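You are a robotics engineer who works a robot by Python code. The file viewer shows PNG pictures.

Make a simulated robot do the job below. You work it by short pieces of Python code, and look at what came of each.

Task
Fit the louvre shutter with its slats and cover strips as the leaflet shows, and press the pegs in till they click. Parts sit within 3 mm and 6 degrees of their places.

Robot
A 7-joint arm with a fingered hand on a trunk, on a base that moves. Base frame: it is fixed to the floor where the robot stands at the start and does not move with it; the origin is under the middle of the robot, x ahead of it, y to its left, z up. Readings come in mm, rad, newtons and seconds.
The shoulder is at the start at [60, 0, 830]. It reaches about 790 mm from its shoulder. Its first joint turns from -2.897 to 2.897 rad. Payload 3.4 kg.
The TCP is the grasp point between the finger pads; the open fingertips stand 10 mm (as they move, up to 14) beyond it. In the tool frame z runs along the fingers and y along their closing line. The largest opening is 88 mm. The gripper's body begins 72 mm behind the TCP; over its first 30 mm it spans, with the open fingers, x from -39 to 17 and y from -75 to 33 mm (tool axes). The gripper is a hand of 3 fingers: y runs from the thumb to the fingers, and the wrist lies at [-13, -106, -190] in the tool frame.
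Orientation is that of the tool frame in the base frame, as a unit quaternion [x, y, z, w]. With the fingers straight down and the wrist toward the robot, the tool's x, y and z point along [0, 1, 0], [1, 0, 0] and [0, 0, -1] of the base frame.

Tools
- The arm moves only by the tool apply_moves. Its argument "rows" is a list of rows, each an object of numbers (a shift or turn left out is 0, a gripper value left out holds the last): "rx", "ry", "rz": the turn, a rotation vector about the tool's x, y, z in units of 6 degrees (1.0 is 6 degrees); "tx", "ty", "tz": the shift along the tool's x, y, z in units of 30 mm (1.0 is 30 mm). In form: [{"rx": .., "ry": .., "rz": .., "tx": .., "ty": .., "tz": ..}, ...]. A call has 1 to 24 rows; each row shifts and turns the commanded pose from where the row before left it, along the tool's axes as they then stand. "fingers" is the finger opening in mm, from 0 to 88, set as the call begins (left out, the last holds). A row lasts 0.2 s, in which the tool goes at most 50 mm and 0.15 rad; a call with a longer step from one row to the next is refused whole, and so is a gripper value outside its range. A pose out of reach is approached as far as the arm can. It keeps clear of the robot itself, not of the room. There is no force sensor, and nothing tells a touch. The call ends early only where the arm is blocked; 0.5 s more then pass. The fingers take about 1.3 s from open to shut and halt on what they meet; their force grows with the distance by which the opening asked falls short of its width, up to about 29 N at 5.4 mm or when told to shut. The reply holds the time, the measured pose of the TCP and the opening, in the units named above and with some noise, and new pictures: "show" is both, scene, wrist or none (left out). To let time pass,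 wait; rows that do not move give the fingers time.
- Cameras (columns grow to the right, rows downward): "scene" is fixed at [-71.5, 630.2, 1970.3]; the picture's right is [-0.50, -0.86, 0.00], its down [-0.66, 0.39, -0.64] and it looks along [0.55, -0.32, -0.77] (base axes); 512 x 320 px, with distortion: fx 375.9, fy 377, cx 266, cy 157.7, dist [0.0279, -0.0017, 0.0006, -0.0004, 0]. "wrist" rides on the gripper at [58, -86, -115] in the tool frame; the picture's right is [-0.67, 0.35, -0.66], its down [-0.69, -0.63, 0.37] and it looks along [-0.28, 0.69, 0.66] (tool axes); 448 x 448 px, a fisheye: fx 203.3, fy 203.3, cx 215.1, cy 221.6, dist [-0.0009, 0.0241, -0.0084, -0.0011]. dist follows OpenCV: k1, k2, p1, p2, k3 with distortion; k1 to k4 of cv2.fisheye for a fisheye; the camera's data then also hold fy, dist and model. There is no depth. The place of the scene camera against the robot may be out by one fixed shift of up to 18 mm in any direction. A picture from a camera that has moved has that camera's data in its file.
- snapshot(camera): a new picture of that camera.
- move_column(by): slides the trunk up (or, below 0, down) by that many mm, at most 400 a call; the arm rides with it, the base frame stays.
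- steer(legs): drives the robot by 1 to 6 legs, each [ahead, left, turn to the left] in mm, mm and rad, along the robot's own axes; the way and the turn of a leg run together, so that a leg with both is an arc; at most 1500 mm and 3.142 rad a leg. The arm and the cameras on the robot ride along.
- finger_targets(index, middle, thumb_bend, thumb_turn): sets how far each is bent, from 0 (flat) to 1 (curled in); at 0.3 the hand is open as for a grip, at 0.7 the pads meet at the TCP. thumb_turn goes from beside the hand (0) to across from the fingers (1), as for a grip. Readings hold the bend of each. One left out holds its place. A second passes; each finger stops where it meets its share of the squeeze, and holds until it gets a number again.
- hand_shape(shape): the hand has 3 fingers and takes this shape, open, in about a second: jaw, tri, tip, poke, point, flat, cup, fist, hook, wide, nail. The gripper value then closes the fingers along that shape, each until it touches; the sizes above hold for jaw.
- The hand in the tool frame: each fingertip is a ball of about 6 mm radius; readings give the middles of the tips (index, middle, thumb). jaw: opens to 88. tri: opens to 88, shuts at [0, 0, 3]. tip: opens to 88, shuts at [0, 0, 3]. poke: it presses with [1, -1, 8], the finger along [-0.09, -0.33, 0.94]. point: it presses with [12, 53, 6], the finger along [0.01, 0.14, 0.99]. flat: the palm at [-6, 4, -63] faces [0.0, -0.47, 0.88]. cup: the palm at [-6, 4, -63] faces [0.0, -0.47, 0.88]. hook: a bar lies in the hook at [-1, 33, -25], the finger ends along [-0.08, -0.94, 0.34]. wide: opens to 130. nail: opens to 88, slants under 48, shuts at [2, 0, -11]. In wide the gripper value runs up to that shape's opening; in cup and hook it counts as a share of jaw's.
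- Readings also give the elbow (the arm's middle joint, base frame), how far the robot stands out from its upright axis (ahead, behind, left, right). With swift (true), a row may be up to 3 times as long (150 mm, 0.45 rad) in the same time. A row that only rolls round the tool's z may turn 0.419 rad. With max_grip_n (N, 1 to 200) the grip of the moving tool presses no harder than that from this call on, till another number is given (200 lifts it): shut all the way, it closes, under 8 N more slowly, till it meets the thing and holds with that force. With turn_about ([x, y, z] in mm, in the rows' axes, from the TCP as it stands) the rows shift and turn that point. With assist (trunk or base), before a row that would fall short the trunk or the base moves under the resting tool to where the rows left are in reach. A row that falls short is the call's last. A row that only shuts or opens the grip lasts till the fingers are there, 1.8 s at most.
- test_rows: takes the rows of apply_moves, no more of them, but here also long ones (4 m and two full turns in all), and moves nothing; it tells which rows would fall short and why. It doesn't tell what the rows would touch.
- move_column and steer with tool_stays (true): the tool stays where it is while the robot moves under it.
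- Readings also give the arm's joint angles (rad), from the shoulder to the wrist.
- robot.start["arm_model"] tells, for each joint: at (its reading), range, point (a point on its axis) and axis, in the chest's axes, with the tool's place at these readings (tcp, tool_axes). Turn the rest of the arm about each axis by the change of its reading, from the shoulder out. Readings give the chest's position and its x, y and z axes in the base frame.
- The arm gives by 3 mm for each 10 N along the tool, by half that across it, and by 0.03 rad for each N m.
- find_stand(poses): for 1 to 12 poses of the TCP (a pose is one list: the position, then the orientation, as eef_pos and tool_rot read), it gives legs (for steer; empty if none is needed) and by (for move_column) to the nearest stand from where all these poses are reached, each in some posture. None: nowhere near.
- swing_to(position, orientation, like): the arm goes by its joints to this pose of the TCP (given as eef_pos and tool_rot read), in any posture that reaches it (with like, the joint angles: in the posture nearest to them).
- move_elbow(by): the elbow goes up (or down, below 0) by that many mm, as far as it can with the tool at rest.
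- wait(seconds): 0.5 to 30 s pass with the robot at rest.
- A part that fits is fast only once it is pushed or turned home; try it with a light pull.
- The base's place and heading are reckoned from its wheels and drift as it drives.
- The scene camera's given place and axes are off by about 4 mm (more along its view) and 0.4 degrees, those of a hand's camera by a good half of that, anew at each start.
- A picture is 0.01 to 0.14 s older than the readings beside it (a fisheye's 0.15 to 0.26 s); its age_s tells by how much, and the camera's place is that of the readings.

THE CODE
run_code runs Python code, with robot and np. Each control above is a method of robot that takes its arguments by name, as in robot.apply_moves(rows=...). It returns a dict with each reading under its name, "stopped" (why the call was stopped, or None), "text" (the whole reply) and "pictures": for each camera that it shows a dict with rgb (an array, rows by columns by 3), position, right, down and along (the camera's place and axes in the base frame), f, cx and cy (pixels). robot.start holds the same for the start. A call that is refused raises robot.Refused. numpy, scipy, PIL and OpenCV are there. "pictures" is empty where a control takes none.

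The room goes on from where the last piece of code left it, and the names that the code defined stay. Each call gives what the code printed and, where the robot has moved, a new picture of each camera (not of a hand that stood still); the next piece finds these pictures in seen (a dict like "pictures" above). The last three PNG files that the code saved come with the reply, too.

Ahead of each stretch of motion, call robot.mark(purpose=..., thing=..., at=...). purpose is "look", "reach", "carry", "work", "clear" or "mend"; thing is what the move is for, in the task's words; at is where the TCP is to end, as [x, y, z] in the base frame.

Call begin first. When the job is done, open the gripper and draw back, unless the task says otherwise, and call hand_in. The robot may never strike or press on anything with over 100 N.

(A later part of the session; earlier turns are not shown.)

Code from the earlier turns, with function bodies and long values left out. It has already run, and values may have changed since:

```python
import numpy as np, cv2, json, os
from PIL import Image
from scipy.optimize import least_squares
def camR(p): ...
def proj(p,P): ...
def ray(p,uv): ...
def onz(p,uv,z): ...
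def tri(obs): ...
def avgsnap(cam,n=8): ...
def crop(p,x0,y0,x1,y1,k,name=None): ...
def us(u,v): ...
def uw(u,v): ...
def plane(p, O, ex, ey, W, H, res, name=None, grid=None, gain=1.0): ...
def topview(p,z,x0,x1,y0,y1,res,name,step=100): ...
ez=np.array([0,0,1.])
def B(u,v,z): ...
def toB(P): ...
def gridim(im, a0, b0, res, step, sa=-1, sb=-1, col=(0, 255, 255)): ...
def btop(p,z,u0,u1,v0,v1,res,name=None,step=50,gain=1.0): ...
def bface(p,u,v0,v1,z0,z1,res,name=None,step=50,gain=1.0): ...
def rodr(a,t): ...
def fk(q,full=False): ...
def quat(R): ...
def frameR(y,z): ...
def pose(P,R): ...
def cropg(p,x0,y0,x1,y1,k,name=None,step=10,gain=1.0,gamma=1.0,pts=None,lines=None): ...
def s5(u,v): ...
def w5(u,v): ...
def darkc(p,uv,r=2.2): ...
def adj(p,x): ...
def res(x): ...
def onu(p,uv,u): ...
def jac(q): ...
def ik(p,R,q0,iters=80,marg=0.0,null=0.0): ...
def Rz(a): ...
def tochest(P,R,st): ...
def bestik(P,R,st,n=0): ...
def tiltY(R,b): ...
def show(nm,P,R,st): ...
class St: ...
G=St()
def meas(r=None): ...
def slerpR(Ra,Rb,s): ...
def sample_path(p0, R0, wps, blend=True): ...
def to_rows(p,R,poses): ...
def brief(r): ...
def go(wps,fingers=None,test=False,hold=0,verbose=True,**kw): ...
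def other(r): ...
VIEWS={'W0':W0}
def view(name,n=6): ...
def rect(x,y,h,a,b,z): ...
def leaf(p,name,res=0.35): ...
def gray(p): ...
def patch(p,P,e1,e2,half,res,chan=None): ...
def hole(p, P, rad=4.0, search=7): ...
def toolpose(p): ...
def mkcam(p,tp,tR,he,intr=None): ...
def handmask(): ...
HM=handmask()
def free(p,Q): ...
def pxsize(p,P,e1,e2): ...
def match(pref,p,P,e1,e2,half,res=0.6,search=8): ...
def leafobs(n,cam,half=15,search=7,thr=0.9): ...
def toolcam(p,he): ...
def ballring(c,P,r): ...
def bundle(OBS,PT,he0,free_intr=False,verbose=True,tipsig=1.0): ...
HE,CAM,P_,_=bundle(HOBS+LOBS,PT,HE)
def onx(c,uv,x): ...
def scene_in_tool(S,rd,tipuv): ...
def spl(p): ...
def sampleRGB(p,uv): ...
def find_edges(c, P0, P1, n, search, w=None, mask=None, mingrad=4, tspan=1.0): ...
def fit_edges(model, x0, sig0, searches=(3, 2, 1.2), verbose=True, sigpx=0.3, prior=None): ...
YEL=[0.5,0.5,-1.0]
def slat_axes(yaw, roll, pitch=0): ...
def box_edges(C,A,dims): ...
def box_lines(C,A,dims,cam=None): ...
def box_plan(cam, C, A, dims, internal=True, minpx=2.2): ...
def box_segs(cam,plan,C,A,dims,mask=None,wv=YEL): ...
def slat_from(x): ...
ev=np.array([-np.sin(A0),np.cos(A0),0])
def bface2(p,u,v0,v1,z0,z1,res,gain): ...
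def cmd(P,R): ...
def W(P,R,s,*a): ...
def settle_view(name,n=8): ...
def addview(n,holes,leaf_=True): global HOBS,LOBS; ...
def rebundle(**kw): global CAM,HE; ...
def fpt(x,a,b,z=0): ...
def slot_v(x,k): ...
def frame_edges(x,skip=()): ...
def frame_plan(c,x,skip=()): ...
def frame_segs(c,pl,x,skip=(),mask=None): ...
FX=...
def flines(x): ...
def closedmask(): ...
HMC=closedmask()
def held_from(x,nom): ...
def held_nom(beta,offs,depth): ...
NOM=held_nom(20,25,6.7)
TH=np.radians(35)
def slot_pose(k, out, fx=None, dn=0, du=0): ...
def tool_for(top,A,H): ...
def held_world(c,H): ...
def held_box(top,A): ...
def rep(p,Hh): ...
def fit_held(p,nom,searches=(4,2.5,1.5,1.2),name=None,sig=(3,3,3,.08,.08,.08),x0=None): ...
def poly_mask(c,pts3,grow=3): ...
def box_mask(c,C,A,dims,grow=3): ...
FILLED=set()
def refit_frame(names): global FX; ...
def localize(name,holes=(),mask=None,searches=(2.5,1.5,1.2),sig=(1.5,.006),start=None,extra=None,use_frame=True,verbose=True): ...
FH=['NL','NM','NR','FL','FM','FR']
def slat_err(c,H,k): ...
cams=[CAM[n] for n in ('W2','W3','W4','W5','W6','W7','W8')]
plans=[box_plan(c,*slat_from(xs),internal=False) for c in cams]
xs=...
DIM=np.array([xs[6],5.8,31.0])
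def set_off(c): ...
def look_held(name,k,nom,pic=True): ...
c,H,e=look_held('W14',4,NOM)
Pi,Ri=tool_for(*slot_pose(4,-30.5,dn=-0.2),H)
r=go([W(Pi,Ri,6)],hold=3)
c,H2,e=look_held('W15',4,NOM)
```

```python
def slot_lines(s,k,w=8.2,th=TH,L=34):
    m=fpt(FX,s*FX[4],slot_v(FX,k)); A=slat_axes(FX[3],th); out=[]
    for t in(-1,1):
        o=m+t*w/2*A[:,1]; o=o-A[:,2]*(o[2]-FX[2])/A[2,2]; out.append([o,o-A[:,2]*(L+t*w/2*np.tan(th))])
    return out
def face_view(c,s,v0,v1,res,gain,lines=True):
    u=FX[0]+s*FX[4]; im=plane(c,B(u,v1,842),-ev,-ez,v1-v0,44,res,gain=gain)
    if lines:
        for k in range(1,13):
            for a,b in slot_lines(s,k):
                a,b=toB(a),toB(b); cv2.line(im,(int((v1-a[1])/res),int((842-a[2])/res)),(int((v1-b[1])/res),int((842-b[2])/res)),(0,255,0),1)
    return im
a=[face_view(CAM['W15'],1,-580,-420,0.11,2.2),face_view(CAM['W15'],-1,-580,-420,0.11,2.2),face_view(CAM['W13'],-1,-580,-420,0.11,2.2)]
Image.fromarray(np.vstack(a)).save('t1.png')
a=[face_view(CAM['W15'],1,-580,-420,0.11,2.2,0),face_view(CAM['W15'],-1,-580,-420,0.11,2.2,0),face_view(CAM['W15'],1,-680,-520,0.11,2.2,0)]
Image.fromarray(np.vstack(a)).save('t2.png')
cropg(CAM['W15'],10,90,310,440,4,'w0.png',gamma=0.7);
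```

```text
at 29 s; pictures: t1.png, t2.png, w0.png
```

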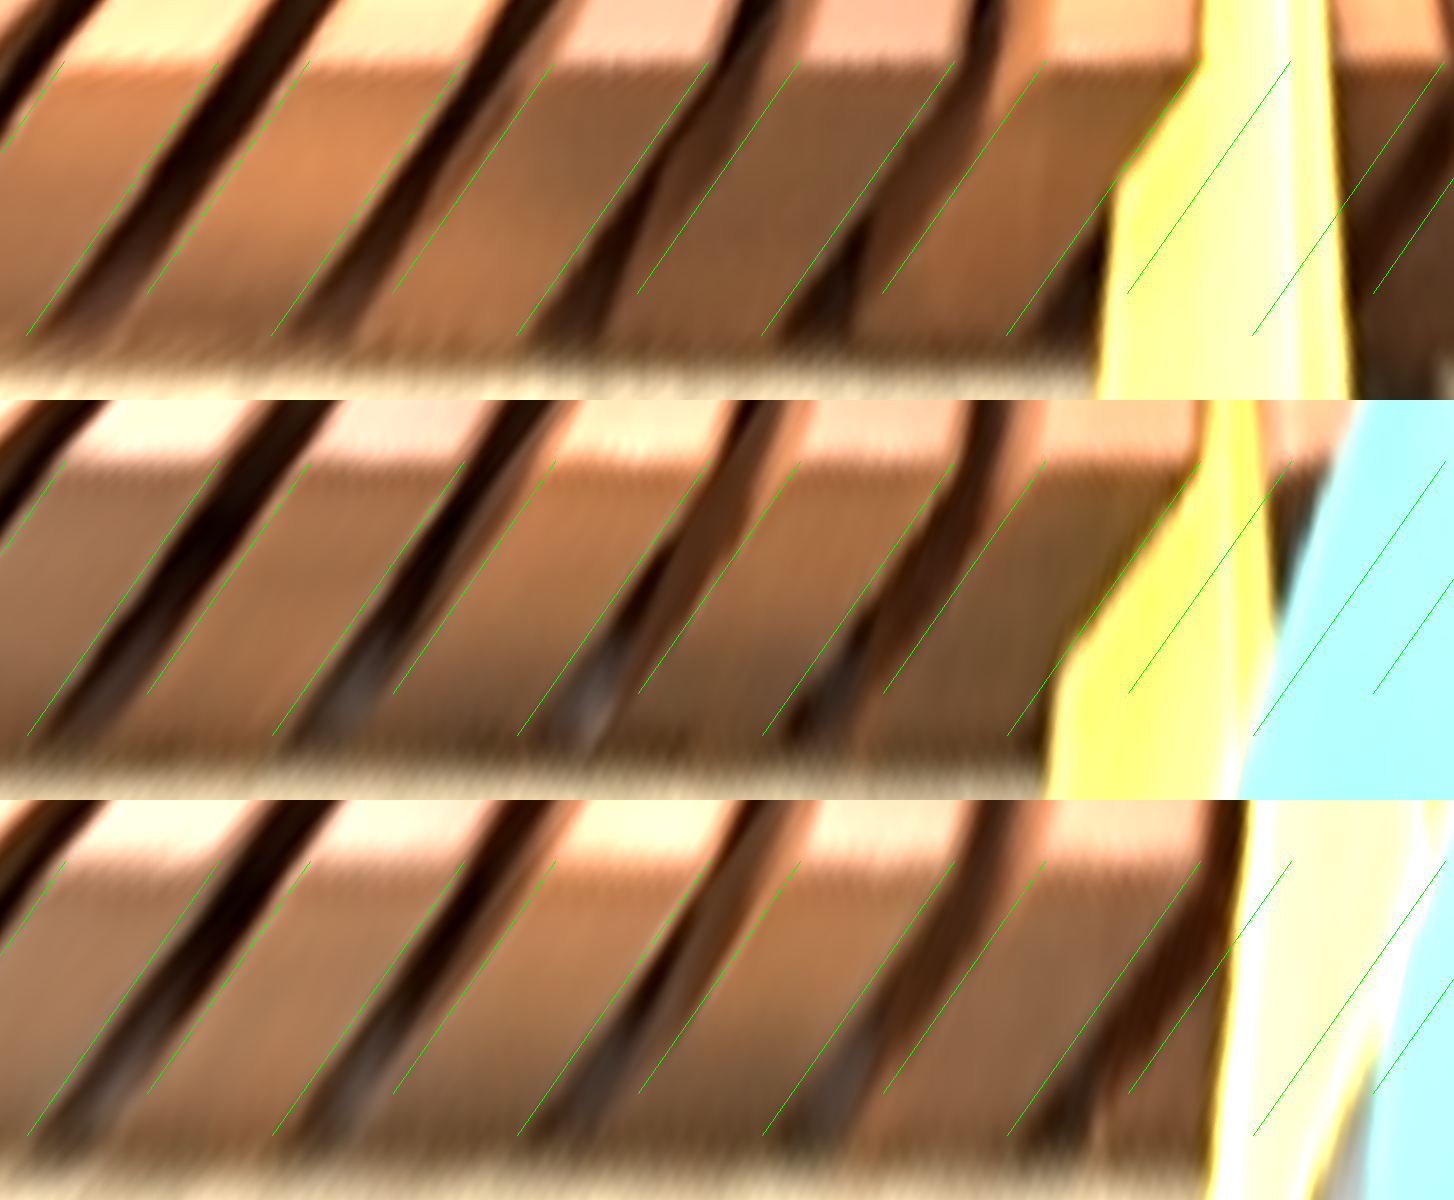

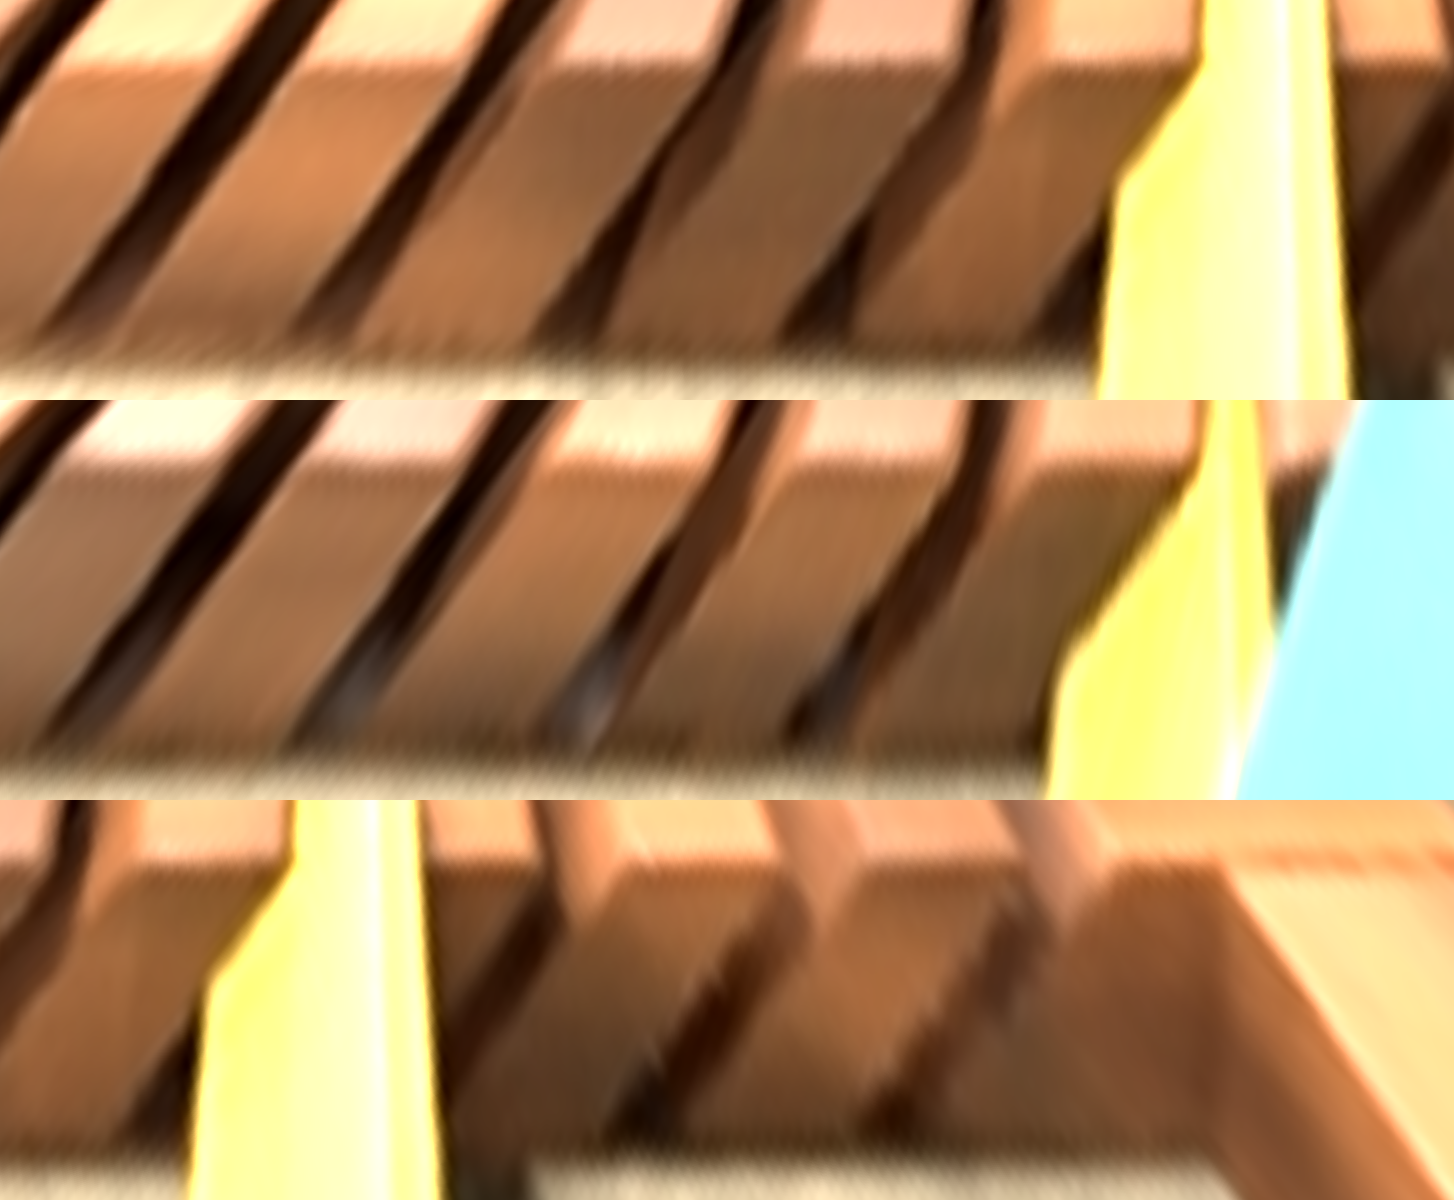

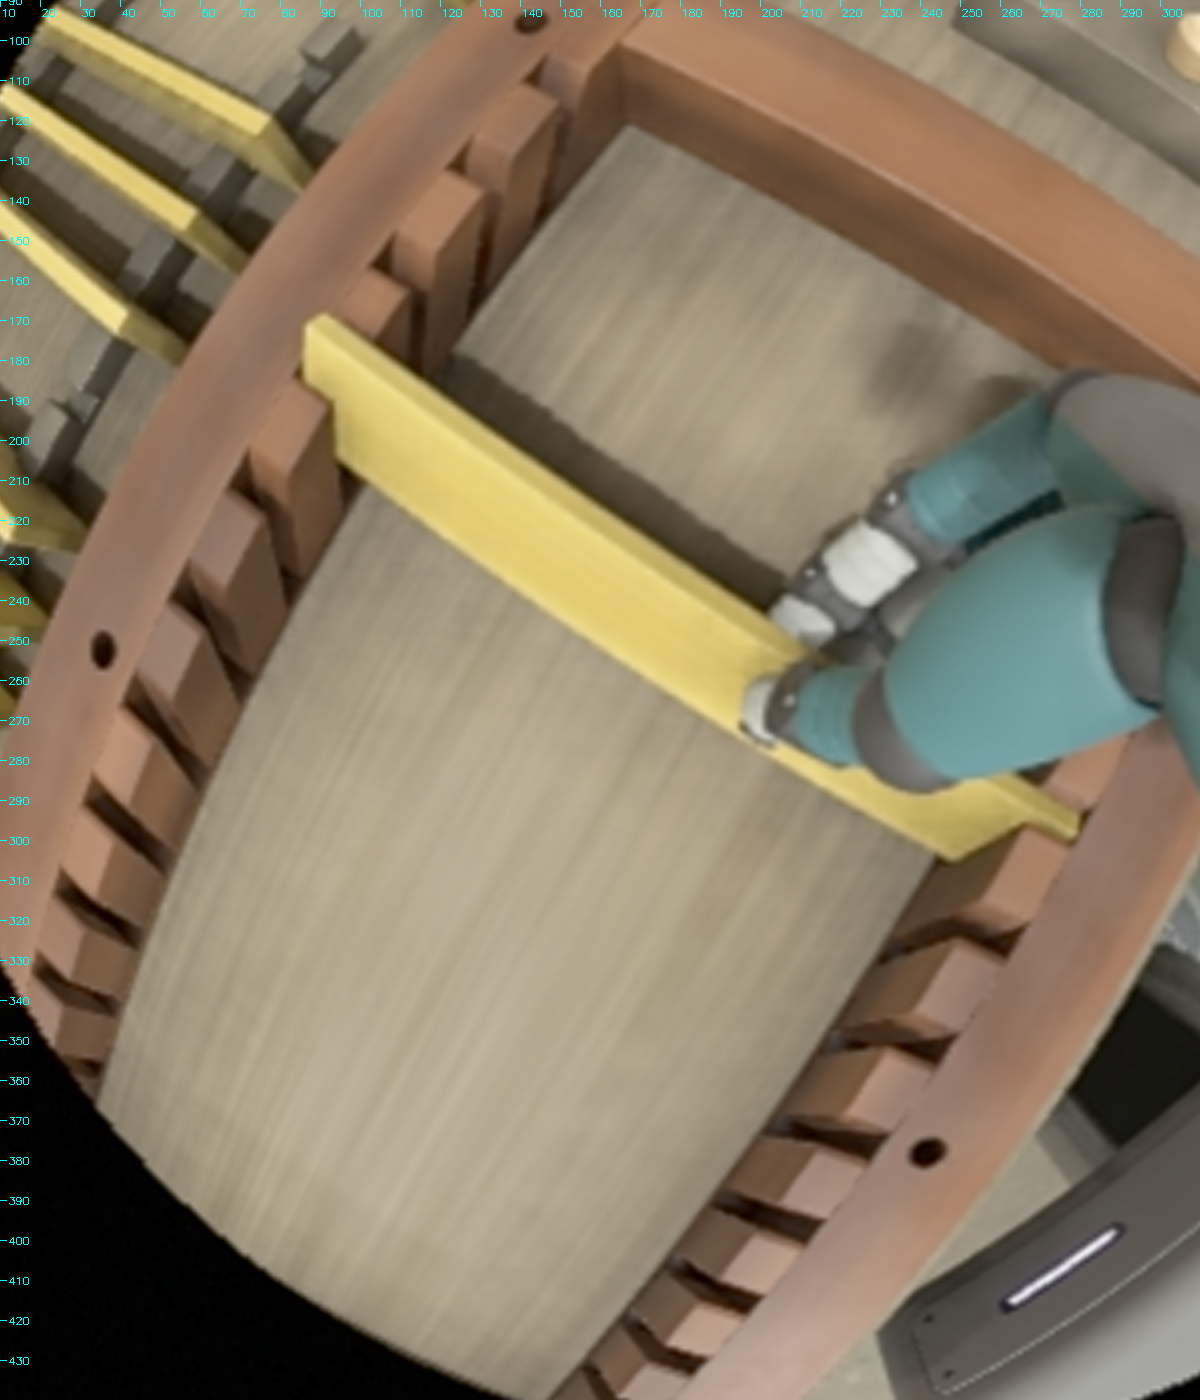

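```python
robot.mark(purpose='clear',thing='slat',at=(c['tp2']+25*slat_axes(0,TH)[:,2]).tolist())
r=go([(G.cp,G.cR,6)],fingers=14,hold=2); print(r['fingertips'])
c=settle_view('W16'); VIEWS['W16']['mask']=HM|box_mask(toolcam(VIEWS['W16'],HE),*held_box(*H2),grow=8)
c=localize('W16',FH)
def fit_slot(c,k,out0=-34,mask=None,searches=(3,2,1.2)):
    # slat lying in slot k: fit depth, pitch, offsets from the part between the stiles
    mask=HM if mask is None else mask
    def pose(x):
        top,A=slot_pose(k,x[0],dn=x[1]); A=A@rodr(np.array([0,1.,0]),x[2])@rodr(np.array([1.,0,0]),x[3])@Rz(x[4]); return top,A
    def model(x):
        top,A=pose(x); out=[]; h=FX[4]-4
        e1=top-A[:,1]*DIM[1]/2; e2=top+A[:,1]*DIM[1]/2-A[:,2]*DIM[2]
        out.append((c,e1-h*A[:,0],e1+h*A[:,0],50,(YEL,A[:,1]),mask)); out.append((c,e2-h*A[:,0],e2+h*A[:,0],50,(YEL,A[:,2]),mask)); return out
    x,sd=fit_edges(model,[out0,0,0,0,0],[8,0.4,0.06,0.015,0.003],searches=searches,verbose=False)
    print('slot',k,'n',len(G.r),'med %.2f'%np.median(abs(G.r)),'out near %.1f far %.1f'%(x[0]+x[2]*90,x[0]-x[2]*90),'dn %.2f'%x[1],'roll %.1f'%np.degrees(x[3])); return pose(x)
tp_,A_=fit_slot(c,4,-32,searches=(6,3,2,1.2))
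cropg(c,60,140,310,330,5,'w0.png',lines=[(l,(0,0,255)) for l in box_lines(*held_box(tp_,A_),c)]);
```

```text
t=30.2 pos=[ 813.4 -240.7  829.3] B=[ 641.8 -554.7  829.3] w=13.2 q=[1.588, -0.239, 1.648, 2.375, 0.515, 0.51, 1.018] elbow=[507.7, -243.9, 1233.4] stop=None err [0.2 0.  1.4] [ 0.002  0.001 -0.003]
[[5.3, 13.4, 3.9], [-10.2, 13.7, 2.4], [0.3, -14.1, 2.8]]
loc W16 n 233 med 0.11 holes ['NM', 'FM', 'FR'] [ 0.12 -0.01 -0.14 -0.02 -0.02 -0.08] d [-0.98  0.45  0.19] [-1.1  0.6  0.5] sd [0.07 0.06 0.05]
slot 4 n 58 med 0.10 out near -40.3 far -26.8 dn -0.01 roll -8.5
at 30 s; pictures: scene, wrist, w0.png
```

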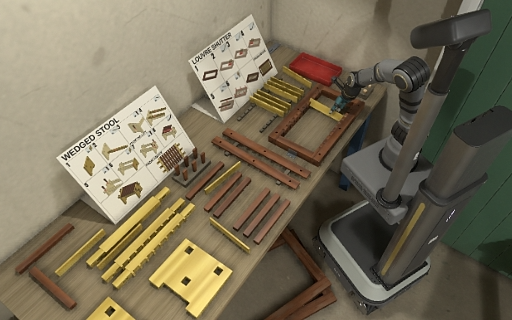

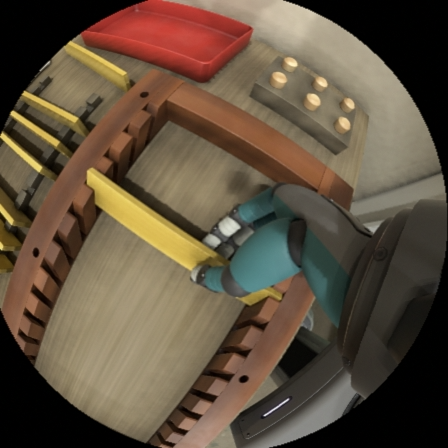

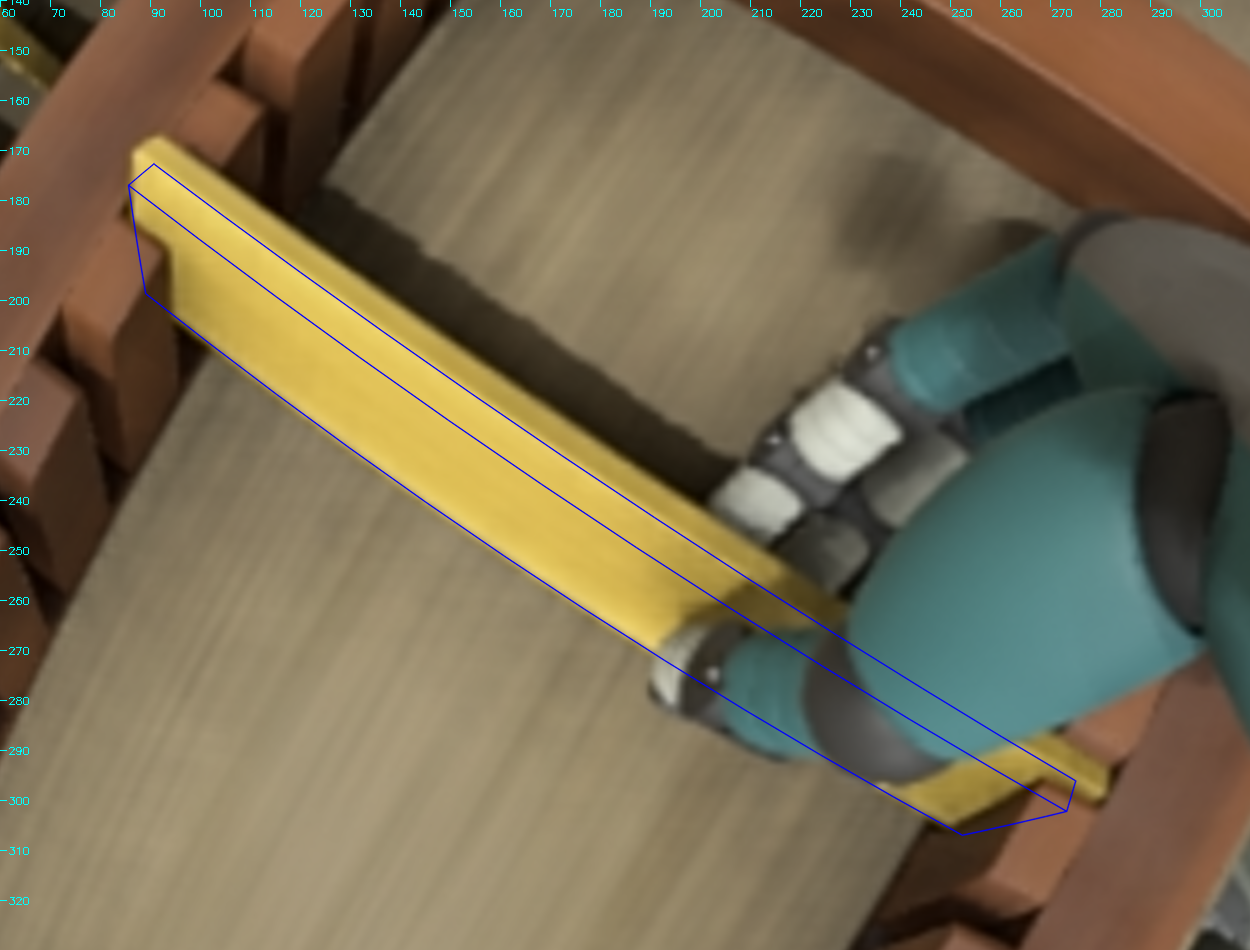

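```python
set_off(c)
sl_top,sl_A=held_world(CAM['W15'],H2)
Hn=held_nom(20,-25,6.7)
P1,R1=tool_for(sl_top,sl_A,Hn)
print(toB(c['tp2']),toB(P1))
robot.mark(purpose='mend',thing='slat',at=P1.tolist())
r=go([W(P1,R1,20)],hold=1)
r=go([(G.cp,G.cR,6)],fingers=0,max_grip_n=20); print(r['fingertips'])
P2,R2=tool_for(*slot_pose(4,-33),Hn)
r=go([W(P2,R2,3)],hold=3); print(r['fingertips'])
c,H3,e=look_held('W17',4,Hn,pic=False)
cropg(c,60,140,310,330,5,'w0.png',lines=[(l,(0,0,255)) for l in box_lines(*held_box(*held_world(c,H3)),c)]);
```

```text
[ 641.81329493 -554.66022571  829.16601228] [ 690.54116662 -557.03903385  835.42493623]
t=31.5 pos=[ 857.8 -222.1  835.3] B=[ 689.9 -556.   835.3] w=13.2 q=[1.904, -0.319, 1.962, 2.244, 0.723, 0.513, 0.925] elbow=[534.5, -229.4, 1220.5] stop=None err [-0.4  1.   1.2] [ 0.002 -0.002 -0.002]
t=32.7 pos=[ 858.7 -222.7  835.2] B=[ 690.5 -556.9  835.2] w=1.5 q=[1.908, -0.319, 1.965, 2.244, 0.726, 0.511, 0.922] elbow=[533.2, -230.0, 1224.0] stop=None err [0.2 0.1 1.1] [ 0.004 -0.002 -0.001]
[[4.8, 7.0, 4.2], [-8.9, 7.2, 2.9], [0.0, -6.5, 2.1]]
t=34.4 pos=[ 858.2 -218.6  828.3] B=[ 691.7 -553.   828.3] w=0.0 q=[1.939, -0.396, 1.995, 2.187, 0.712, 0.597, 0.925] elbow=[543.7, -215.5, 1214.9] stop=None err [-0.1 -1.   1.5] [-0.001 -0.002 -0.003]
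[[6.3, 6.2, 3.7], [-8.9, 7.2, 2.9], [1.0, -6.3, 2.2]]
held n 106 med 0.10 p90 0.25 tcp in slat [24.36 -0.44 -7.74] roll,pitch,yaw [ 0.37 -1.12 -0.17] sd [0.31 0.3  0.45] [0.17 0.35 0.27]
loc W17 n 247 med 0.12 holes ['NM', 'FM', 'FR'] [ 0.41 -0.28  0.07 -0.28 -0.03  0.09] d [-0.62  1.24  0.45] [-2.  -1.5 -1.1] sd [0.06 0.07 0.06]
lower edge (du,dn,out): near [  0.76   0.97 -34.81] far [  0.71   0.92 -30.24] roll,pitch,yaw [ 0.13 -1.44 -0.01]
at 34 s; pictures: scene, wrist, w0.png
```

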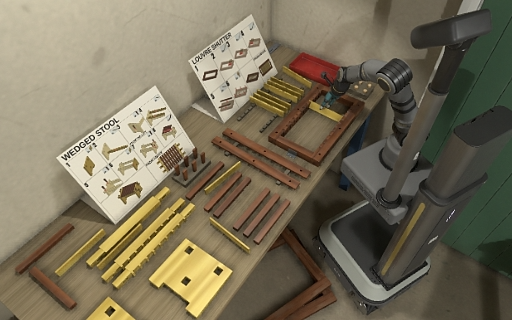

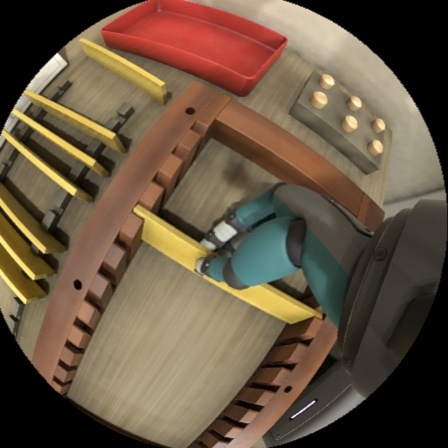

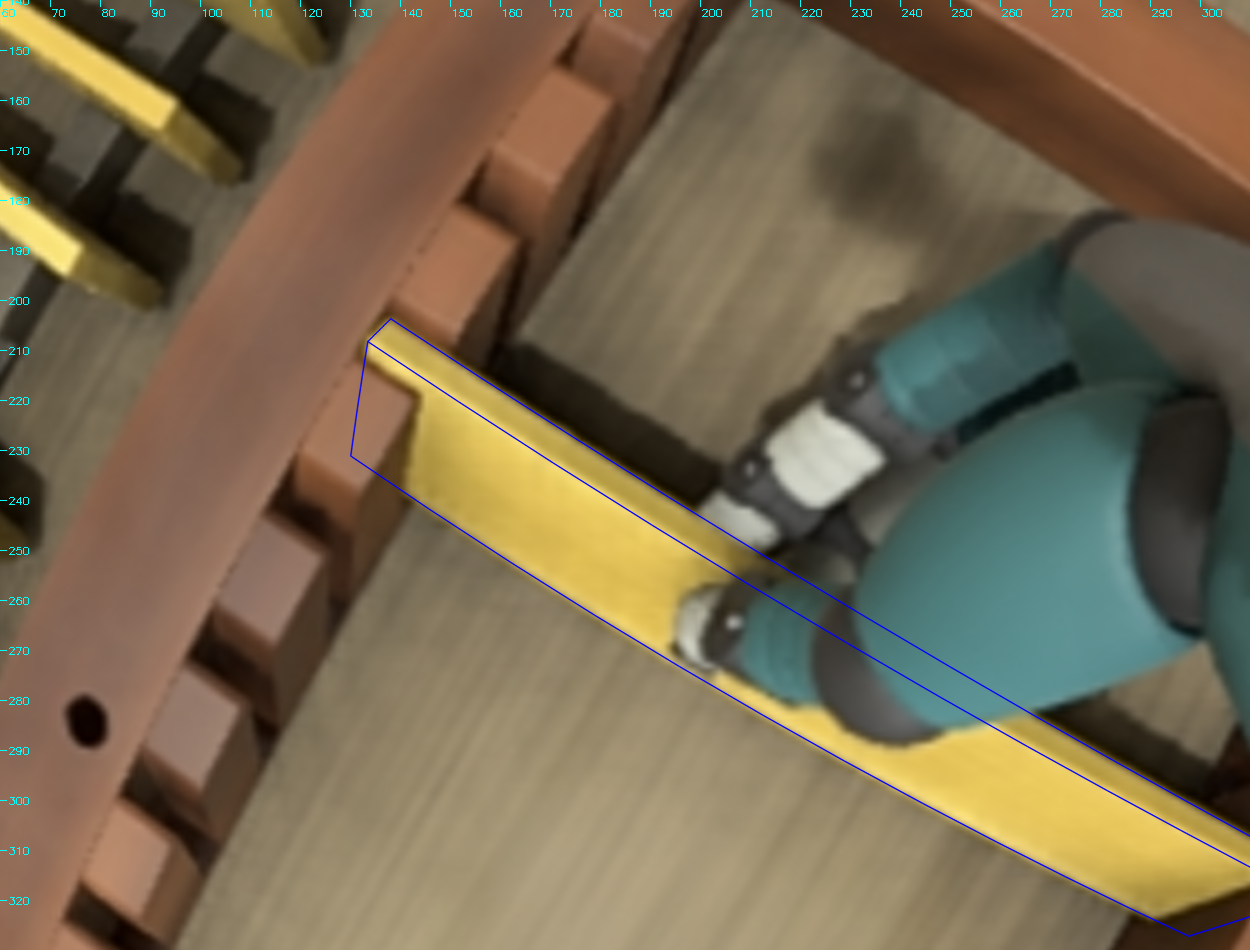

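```python
robot.mark(purpose='clear',thing='slat',at=(c['tp2']+25*slat_axes(0,TH)[:,2]).tolist())
r=go([(G.cp,G.cR,6)],fingers=14,hold=2); print(r['fingertips'])
c=settle_view('W18'); VIEWS['W18']['mask']=HM|box_mask(toolcam(VIEWS['W18'],HE),*held_box(*H3),grow=8)
c=localize('W18',FH)
def yel(c,Q):
    return sampleRGB(c,proj(c,Q))@np.array(YEL)
def fit_slot(c,k,mask=None,top_only=False,rng=(-40,-5),verbose=True):
    mask=HM if mask is None else mask; h=FX[4]-3; s=np.linspace(-h,h,40)
    top0,A=slot_pose(k,0)
    def lines(near,far,dn=0):
        t=top0+s[:,None]*A[:,0]+((near+far)/2+(far-near)/2*s/90)[:,None]*A[:,2]+dn*A[:,1]
        return t-A[:,1]*DIM[1]/2,t+A[:,1]*DIM[1]/2-A[:,2]*DIM[2]
    def okm(Q):
        uv=np.clip(np.round(proj(c,Q)).astype(int),0,447); return mask[uv[:,1],uv[:,0]]==0
    best=(-1e9,)
    for near in np.arange(*rng,1.5):
        for far in np.arange(max(rng[0],near-18),min(rng[1],near+18),1.5):
            e1,e2=lines(near,far); sc=((yel(c,e1+1.2*A[:,2]*-1+0.6*A[:,1])-yel(c,e1+1.2*A[:,2]-0.6*A[:,1]))*okm(e1)).sum()
            if not top_only: sc+=((yel(c,e2+1.5*A[:,2])-yel(c,e2-1.5*A[:,2]))*okm(e2)).sum()
            if sc>best[0]: best=(sc,near,far)
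    def model(x):
        e1,e2=lines(*x); return [(c,e1[0],e1[-1],50,None,mask)]+([] if top_only else [(c,e2[0],e2[-1],50,None,mask)])
    x,sd=fit_edges(model,[best[1],best[2],0],[5,5,0.05],searches=(1.5,1.2),verbose=False)
    if verbose: print('slot',k,'n',len(G.r),'med %.2f'%np.median(abs(G.r)),'out near %.1f far %.1f'%(x[0],x[1]),'dn %.2f'%x[2])
    top,A=slot_pose(k,(x[0]+x[1])/2,dn=x[2]); return top,A@rodr(np.array([0,1.,0]),(x[0]-x[1])/180),x
fit_slot(CAM['W16'],4)
tp_,A_,_=fit_slot(c,4)
cropg(c,100,170,340,350,5,'w0.png',lines=[(l,(0,0,255)) for l in box_lines(*held_box(tp_,A_),c)]);
cropg(c,100,170,340,350,5,'w1.png');
```

```text
t=36.0 pos=[ 857.  -216.5  827.9] B=[ 691.5 -550.6  827.9] w=14.0 q=[1.939, -0.396, 1.998, 2.185, 0.716, 0.597, 0.923] elbow=[543.7, -215.5, 1214.9] stop=None err [-0.3  1.4  1.1] [ 0.002 -0.004 -0.   ]
[[5.2, 13.1, 3.0], [-10.7, 13.2, 3.3], [-0.7, -13.1, 2.1]]
loc W18 n 244 med 0.11 holes ['NM', 'FM', 'FR'] [ 0.38 -0.18  0.1  -0.36 -0.07  0.07] d [-0.    0.52 -0.13] [-3.2 -1.1  0.1] sd [0.06 0.06 0.06]
slot 4 n 59 med 0.10 out near -32.1 far -19.2 dn 0.03
slot 4 n 50 med 0.08 out near -30.7 far -30.5 dn 3.13
at 36 s; pictures: scene, wrist, w0.png, w1.png
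```

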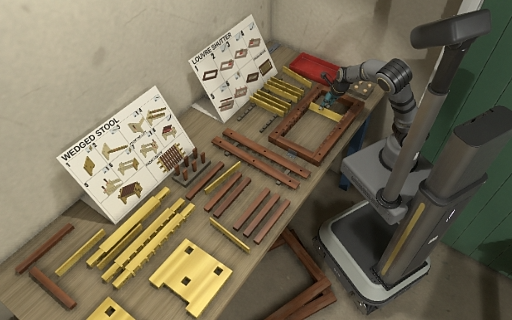

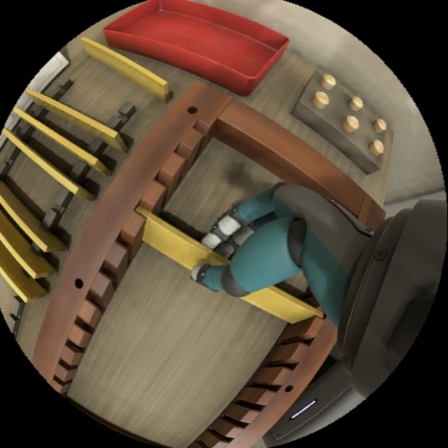

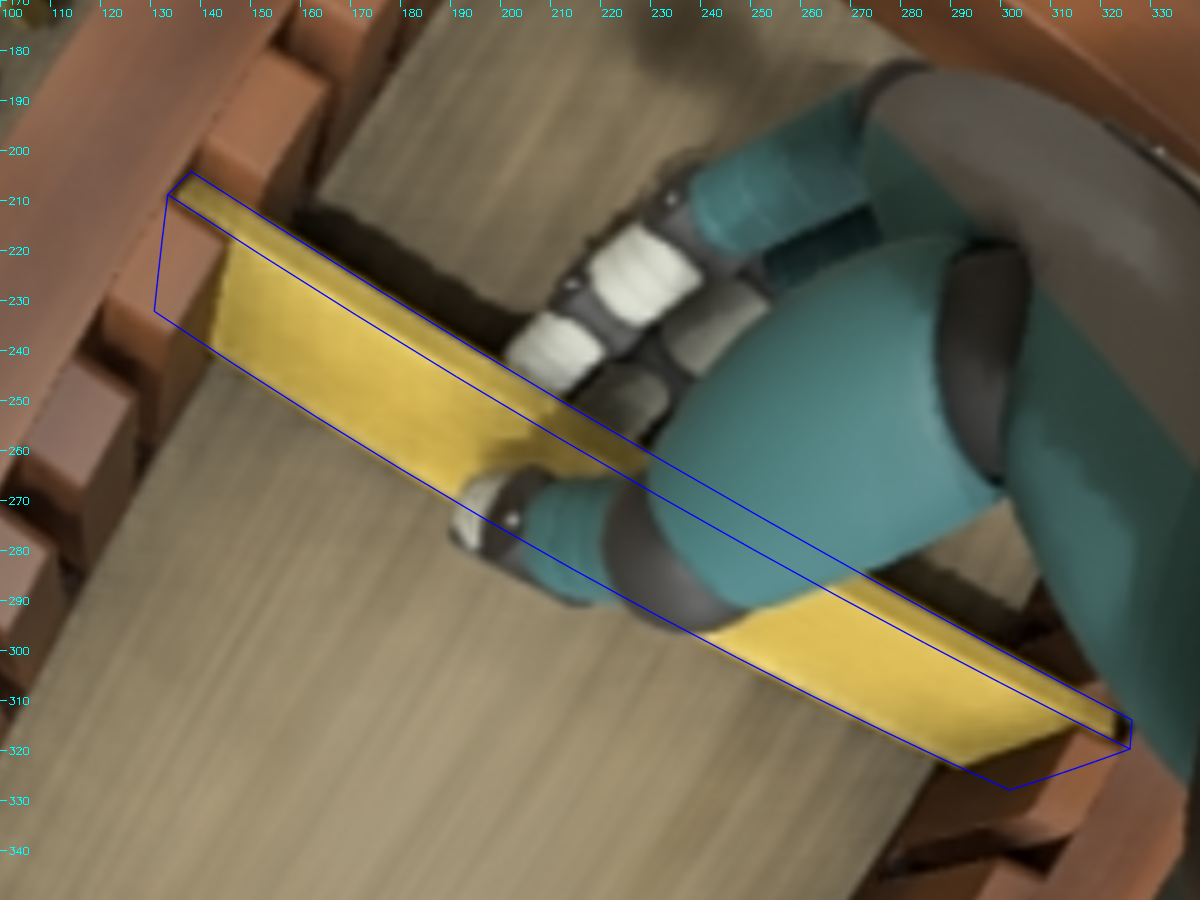

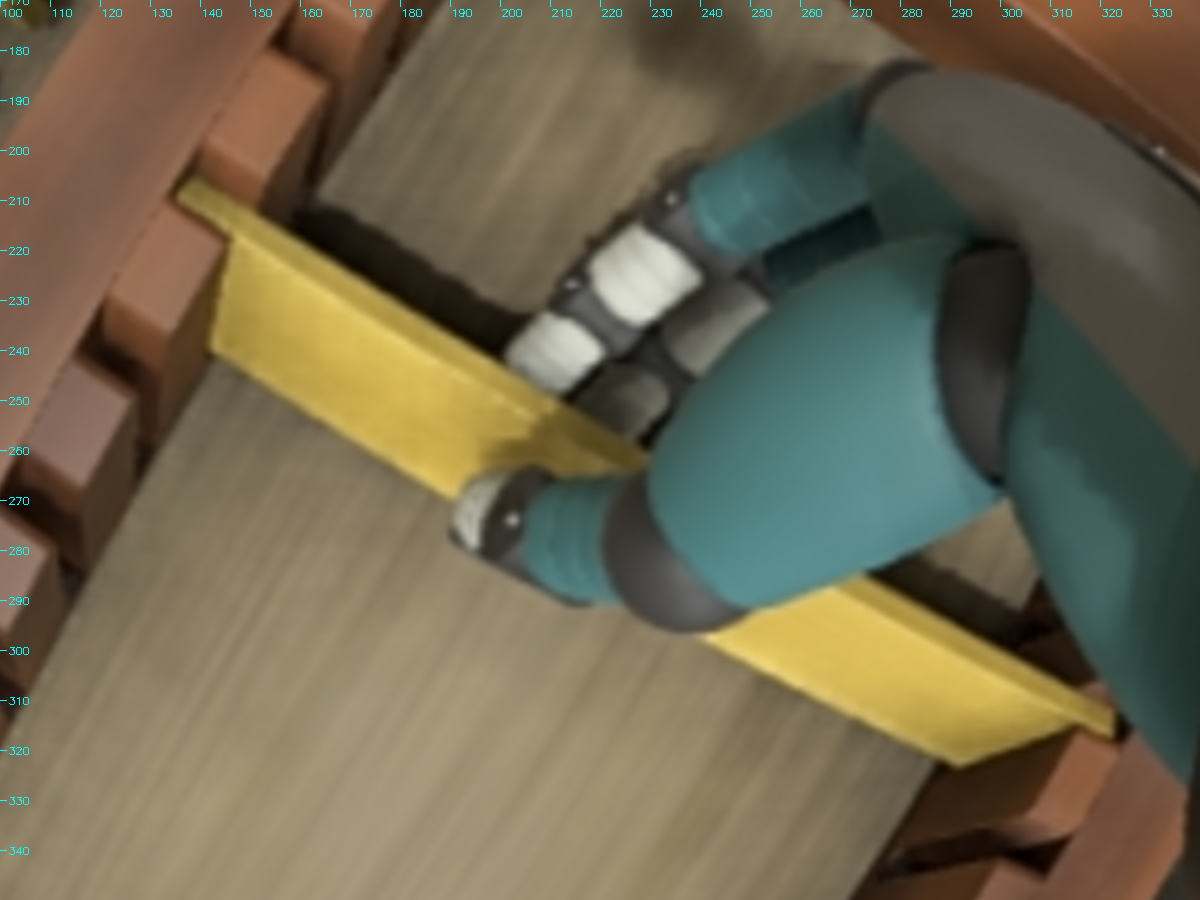

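```python
def robustify(r,f=1.5): return np.sign(r)*f*np.sqrt(np.log1p((r/f)**2))
def fit_edges(model,x0,sig0,searches=(3,2,1.2),verbose=True,sigpx=0.3,prior=None):
    x=np.array(x0,float); xp=x.copy() if prior is None else np.array(prior,float); sig0=np.array(sig0,float)
    for se in searches:
        segs=model(x); F=[find_edges(s[0],s[1],s[2],s[3],se,s[4],s[5] if len(s)>5 else None) for s in segs]
        F=[(i,np.array([f[0] for f in Fi]),np.array([f[1] for f in Fi]),np.array([f[2] for f in Fi])) for i,Fi in enumerate(F) if len(Fi)]
        def raw(x):
            segs=model(x); return np.concatenate([((proj(segs[i][0],segs[i][1]+s[:,None]*(segs[i][2]-segs[i][1]))-uv)*nr).sum(1) for i,s,uv,nr in F])
        f=1.5*max(1,se/2)
        sol=least_squares(lambda x:np.r_[robustify(raw(x)/sigpx,f),(x-xp)/sig0],x,x_scale=np.minimum(sig0,1)); x=sol.x
    r=raw(x); sd=np.sqrt(np.diag(np.linalg.pinv(sol.jac.T@sol.jac)))
    if verbose: print('n',len(r),'med|r| %.2f'%np.median(np.abs(r)),'x',x.round(3),'sd',sd.round(3))
    G.F=F; G.r=r
    return x,sd
fit_slot(CAM['W18'],4); FILLED.add(4)
def top_segs(c,x,mask=None):
    A=slat_axes(x[3],x[4]); top=B(*x[:3]); h=DIM/2; out=[]
    side=np.sign((c['position']-top)@A[:,1]); 
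    e=top-side*h[1]*A[:,1]; out.append((c,e-(h[0]-3)*A[:,0],e+(h[0]-3)*A[:,0],30,None,mask))
    if abs((c['position']-top)@A[:,1])<60:
        e=top+side*h[1]*A[:,1]; out.append((c,e-(h[0]-3)*A[:,0],e+(h[0]-3)*A[:,0],30,None,mask))
    else: out.append((c,top,top+A[:,0],0,None,mask))
    for s in(-1,1):
        e=top+s*h[0]*A[:,0]; out.append((c,e-2*A[:,1],e+2*A[:,1],2,None,mask))
    return [o for o in out]
RACK={}
_fe=find_edges
def find_edges(c,P0,P1,n,search,w=None,mask=None,**k):
    return [] if n==0 else _fe(c,P0,P1,n,search,w,mask,**k)
cams=[CAM[n] for n in ('W3','W4','W6','W8','W12','W17')]
for i in (4,5,6,8,9,10):
    x,sd=fit_edges(lambda x:[s for c in cams for s in top_segs(c,x)],[902.2,-314.4-27*i,836.8,0.002,0],[2,2,0.4,0.01,0.001],searches=(1.6,1.2)); RACK[i]=x
Pn,e=tri([(CAM['W11'] if 0 else CAM['W12'],(363/3,60+137/3)),(CAM['W17'],(163,85.5)),(CAM['W5'],(686/2.5,428/2.5))]); print(toB(Pn),e)
Pf,e=tri([(CAM['W12'],(66,63.5)),(CAM['W17'],(83,40)),(CAM['W5'],(538/2.5,322/2.5))]); print(toB(Pf),e)
L=[l for i in RACK for l in box_lines(*slat_from(np.r_[RACK[i],0,DIM]),CAM['W17'])]
cropg(CAM['W17'],0,20,200,320,4,'w0.png',lines=L,pts=[Pn,Pf]);
```

```text
slot 4 n 49 med 0.50 out near -35.2 far -34.8 dn 0.04
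n 110 med|r| 0.21 x [ 901.85  -420.792  836.331    0.002   -0.   ] sd [0.221 0.104 0.116 0.002 0.001]
n 135 med|r| 0.12 x [ 901.516 -448.169  836.835    0.001    0.   ] sd [0.28  0.078 0.093 0.001 0.001]
n 149 med|r| 0.17 x [ 902.164 -476.235  836.571    0.003   -0.   ] sd [0.241 0.086 0.092 0.001 0.001]
n 139 med|r| 0.22 x [ 901.476 -530.758  837.187    0.002   -0.   ] sd [0.221 0.089 0.093 0.002 0.001]
n 100 med|r| 0.28 x [ 900.76  -556.952  837.775   -0.015   -0.   ] sd [0.216 0.098 0.101 0.002 0.001]
n 108 med|r| 0.27 x [ 900.88  -584.923  837.724   -0.004   -0.   ] sd [0.218 0.116 0.107 0.002 0.001]
[ 813.18632968 -666.83308348  831.73773289] [array([-0.04, -0.28]), array([-0.49, -1.43]), array([0.04, 0.82])]
[ 989.00945728 -701.66642979  828.92620836] [array([-0.54, -1.53]), array([-0.12, -0.11]), array([-0.13,  1.26])]
at 36 s; pictures: w0.png
```

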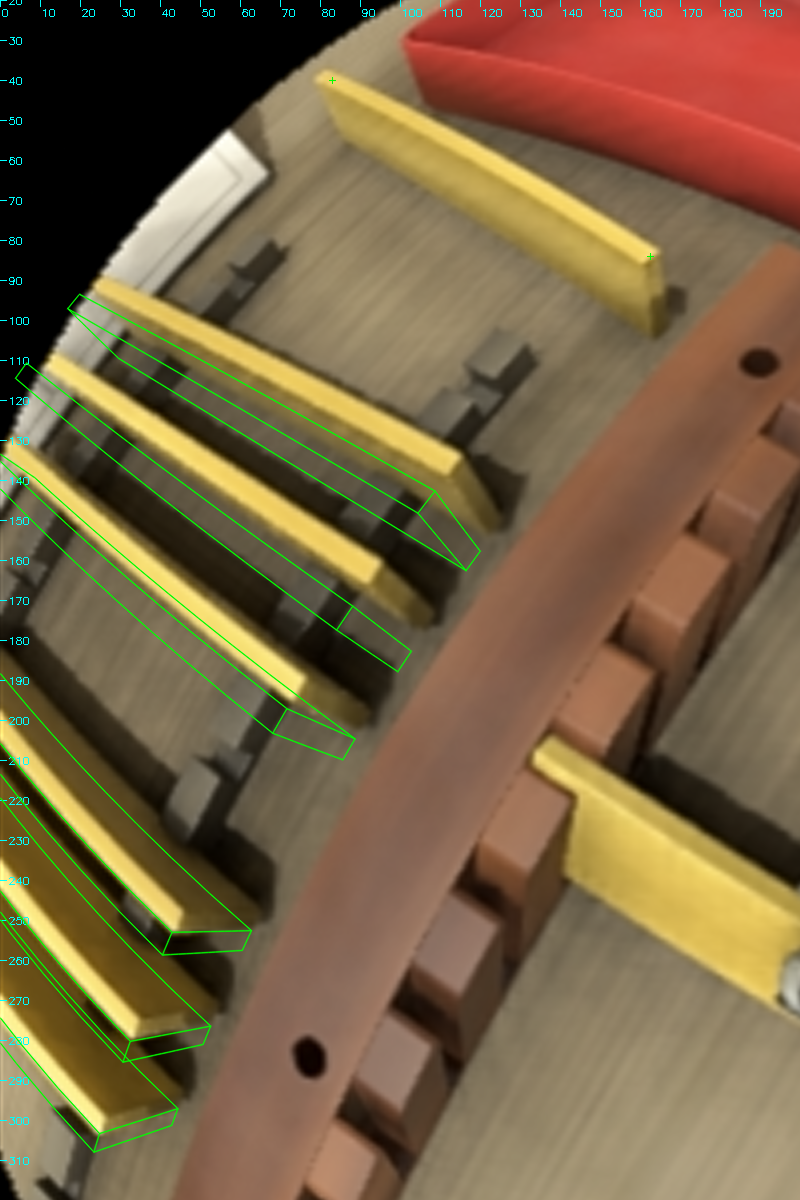

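```python
cams=[CAM[n] for n in ('W3','W4','W6','W8','W12','W17')]
for i in (4,5,6,8,9,10):
    x,sd=fit_edges(lambda x:[s for c in cams for s in top_segs(c,x)],[902.2,-314.4-28*i,836.8,0.002,0],[2,2,0.4,0.01,0.001],searches=(2,1.2)); RACK[i]=x
cams=[CAM[n] for n in ('W6','W12','W15','W17')]
x0=np.array([901,-684,832,-0.195,0,0,*DIM]); plans=[box_plan(c,*slat_from(x0),internal=False) for c in cams]
xE,sd=fit_edges(lambda x:[s for c,pl in zip(cams,plans) for s in box_segs(c,pl,*slat_from(x),wv=None)],x0,[5,5,5,.05,.005,.003,3,.3,1],searches=(3,2,1.2))
L=[l for i in RACK for l in box_lines(*slat_from(np.r_[RACK[i],0,DIM]),CAM['W17'])]+box_lines(*slat_from(xE),CAM['W17'])
cropg(CAM['W17'],0,20,200,320,4,'w0.png',lines=L);
btop(CAM['W17'],828,730,1020,-800,-560,0.3,'t0.png',20);
print(tri([(CAM['W12'],(580/3,60+100/3)),(CAM['W17'],(246,82))]))
```

```text
n 116 med|r| 0.10 x [ 901.199 -426.337  837.124    0.002   -0.   ] sd [0.193 0.078 0.095 0.001 0.001]
n 161 med|r| 0.11 x [ 901.098 -454.417  837.018    0.002   -0.   ] sd [0.189 0.061 0.078 0.001 0.001]
n 174 med|r| 0.11 x [ 901.486 -482.402  836.903    0.001   -0.   ] sd [0.196 0.063 0.075 0.001 0.001]
n 196 med|r| 0.11 x [ 901.085 -538.494  837.186    0.002   -0.   ] sd [0.189 0.053 0.077 0.001 0.001]
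n 152 med|r| 0.10 x [ 901.087 -566.636  837.254    0.      -0.   ] sd [0.196 0.058 0.086 0.001 0.001]
n 156 med|r| 0.15 x [ 901.813 -594.818  836.386   -0.      -0.   ] sd [0.212 0.065 0.157 0.001 0.001]
n 191 med|r| 0.11 x [ 902.481 -683.256  833.195   -0.187   -0.007   -0.001  182.63     5.256   32.426] sd [0.316 0.139 0.177 0.001 0.004 0.002 0.653 0.165 0.29 ]
(array([ 984.04243753, -354.01116027,  824.53600969]), [array([0.38, 1.58]), array([-0.33, -1.79])])
at 36 s; pictures: w0.png, t0.png
```

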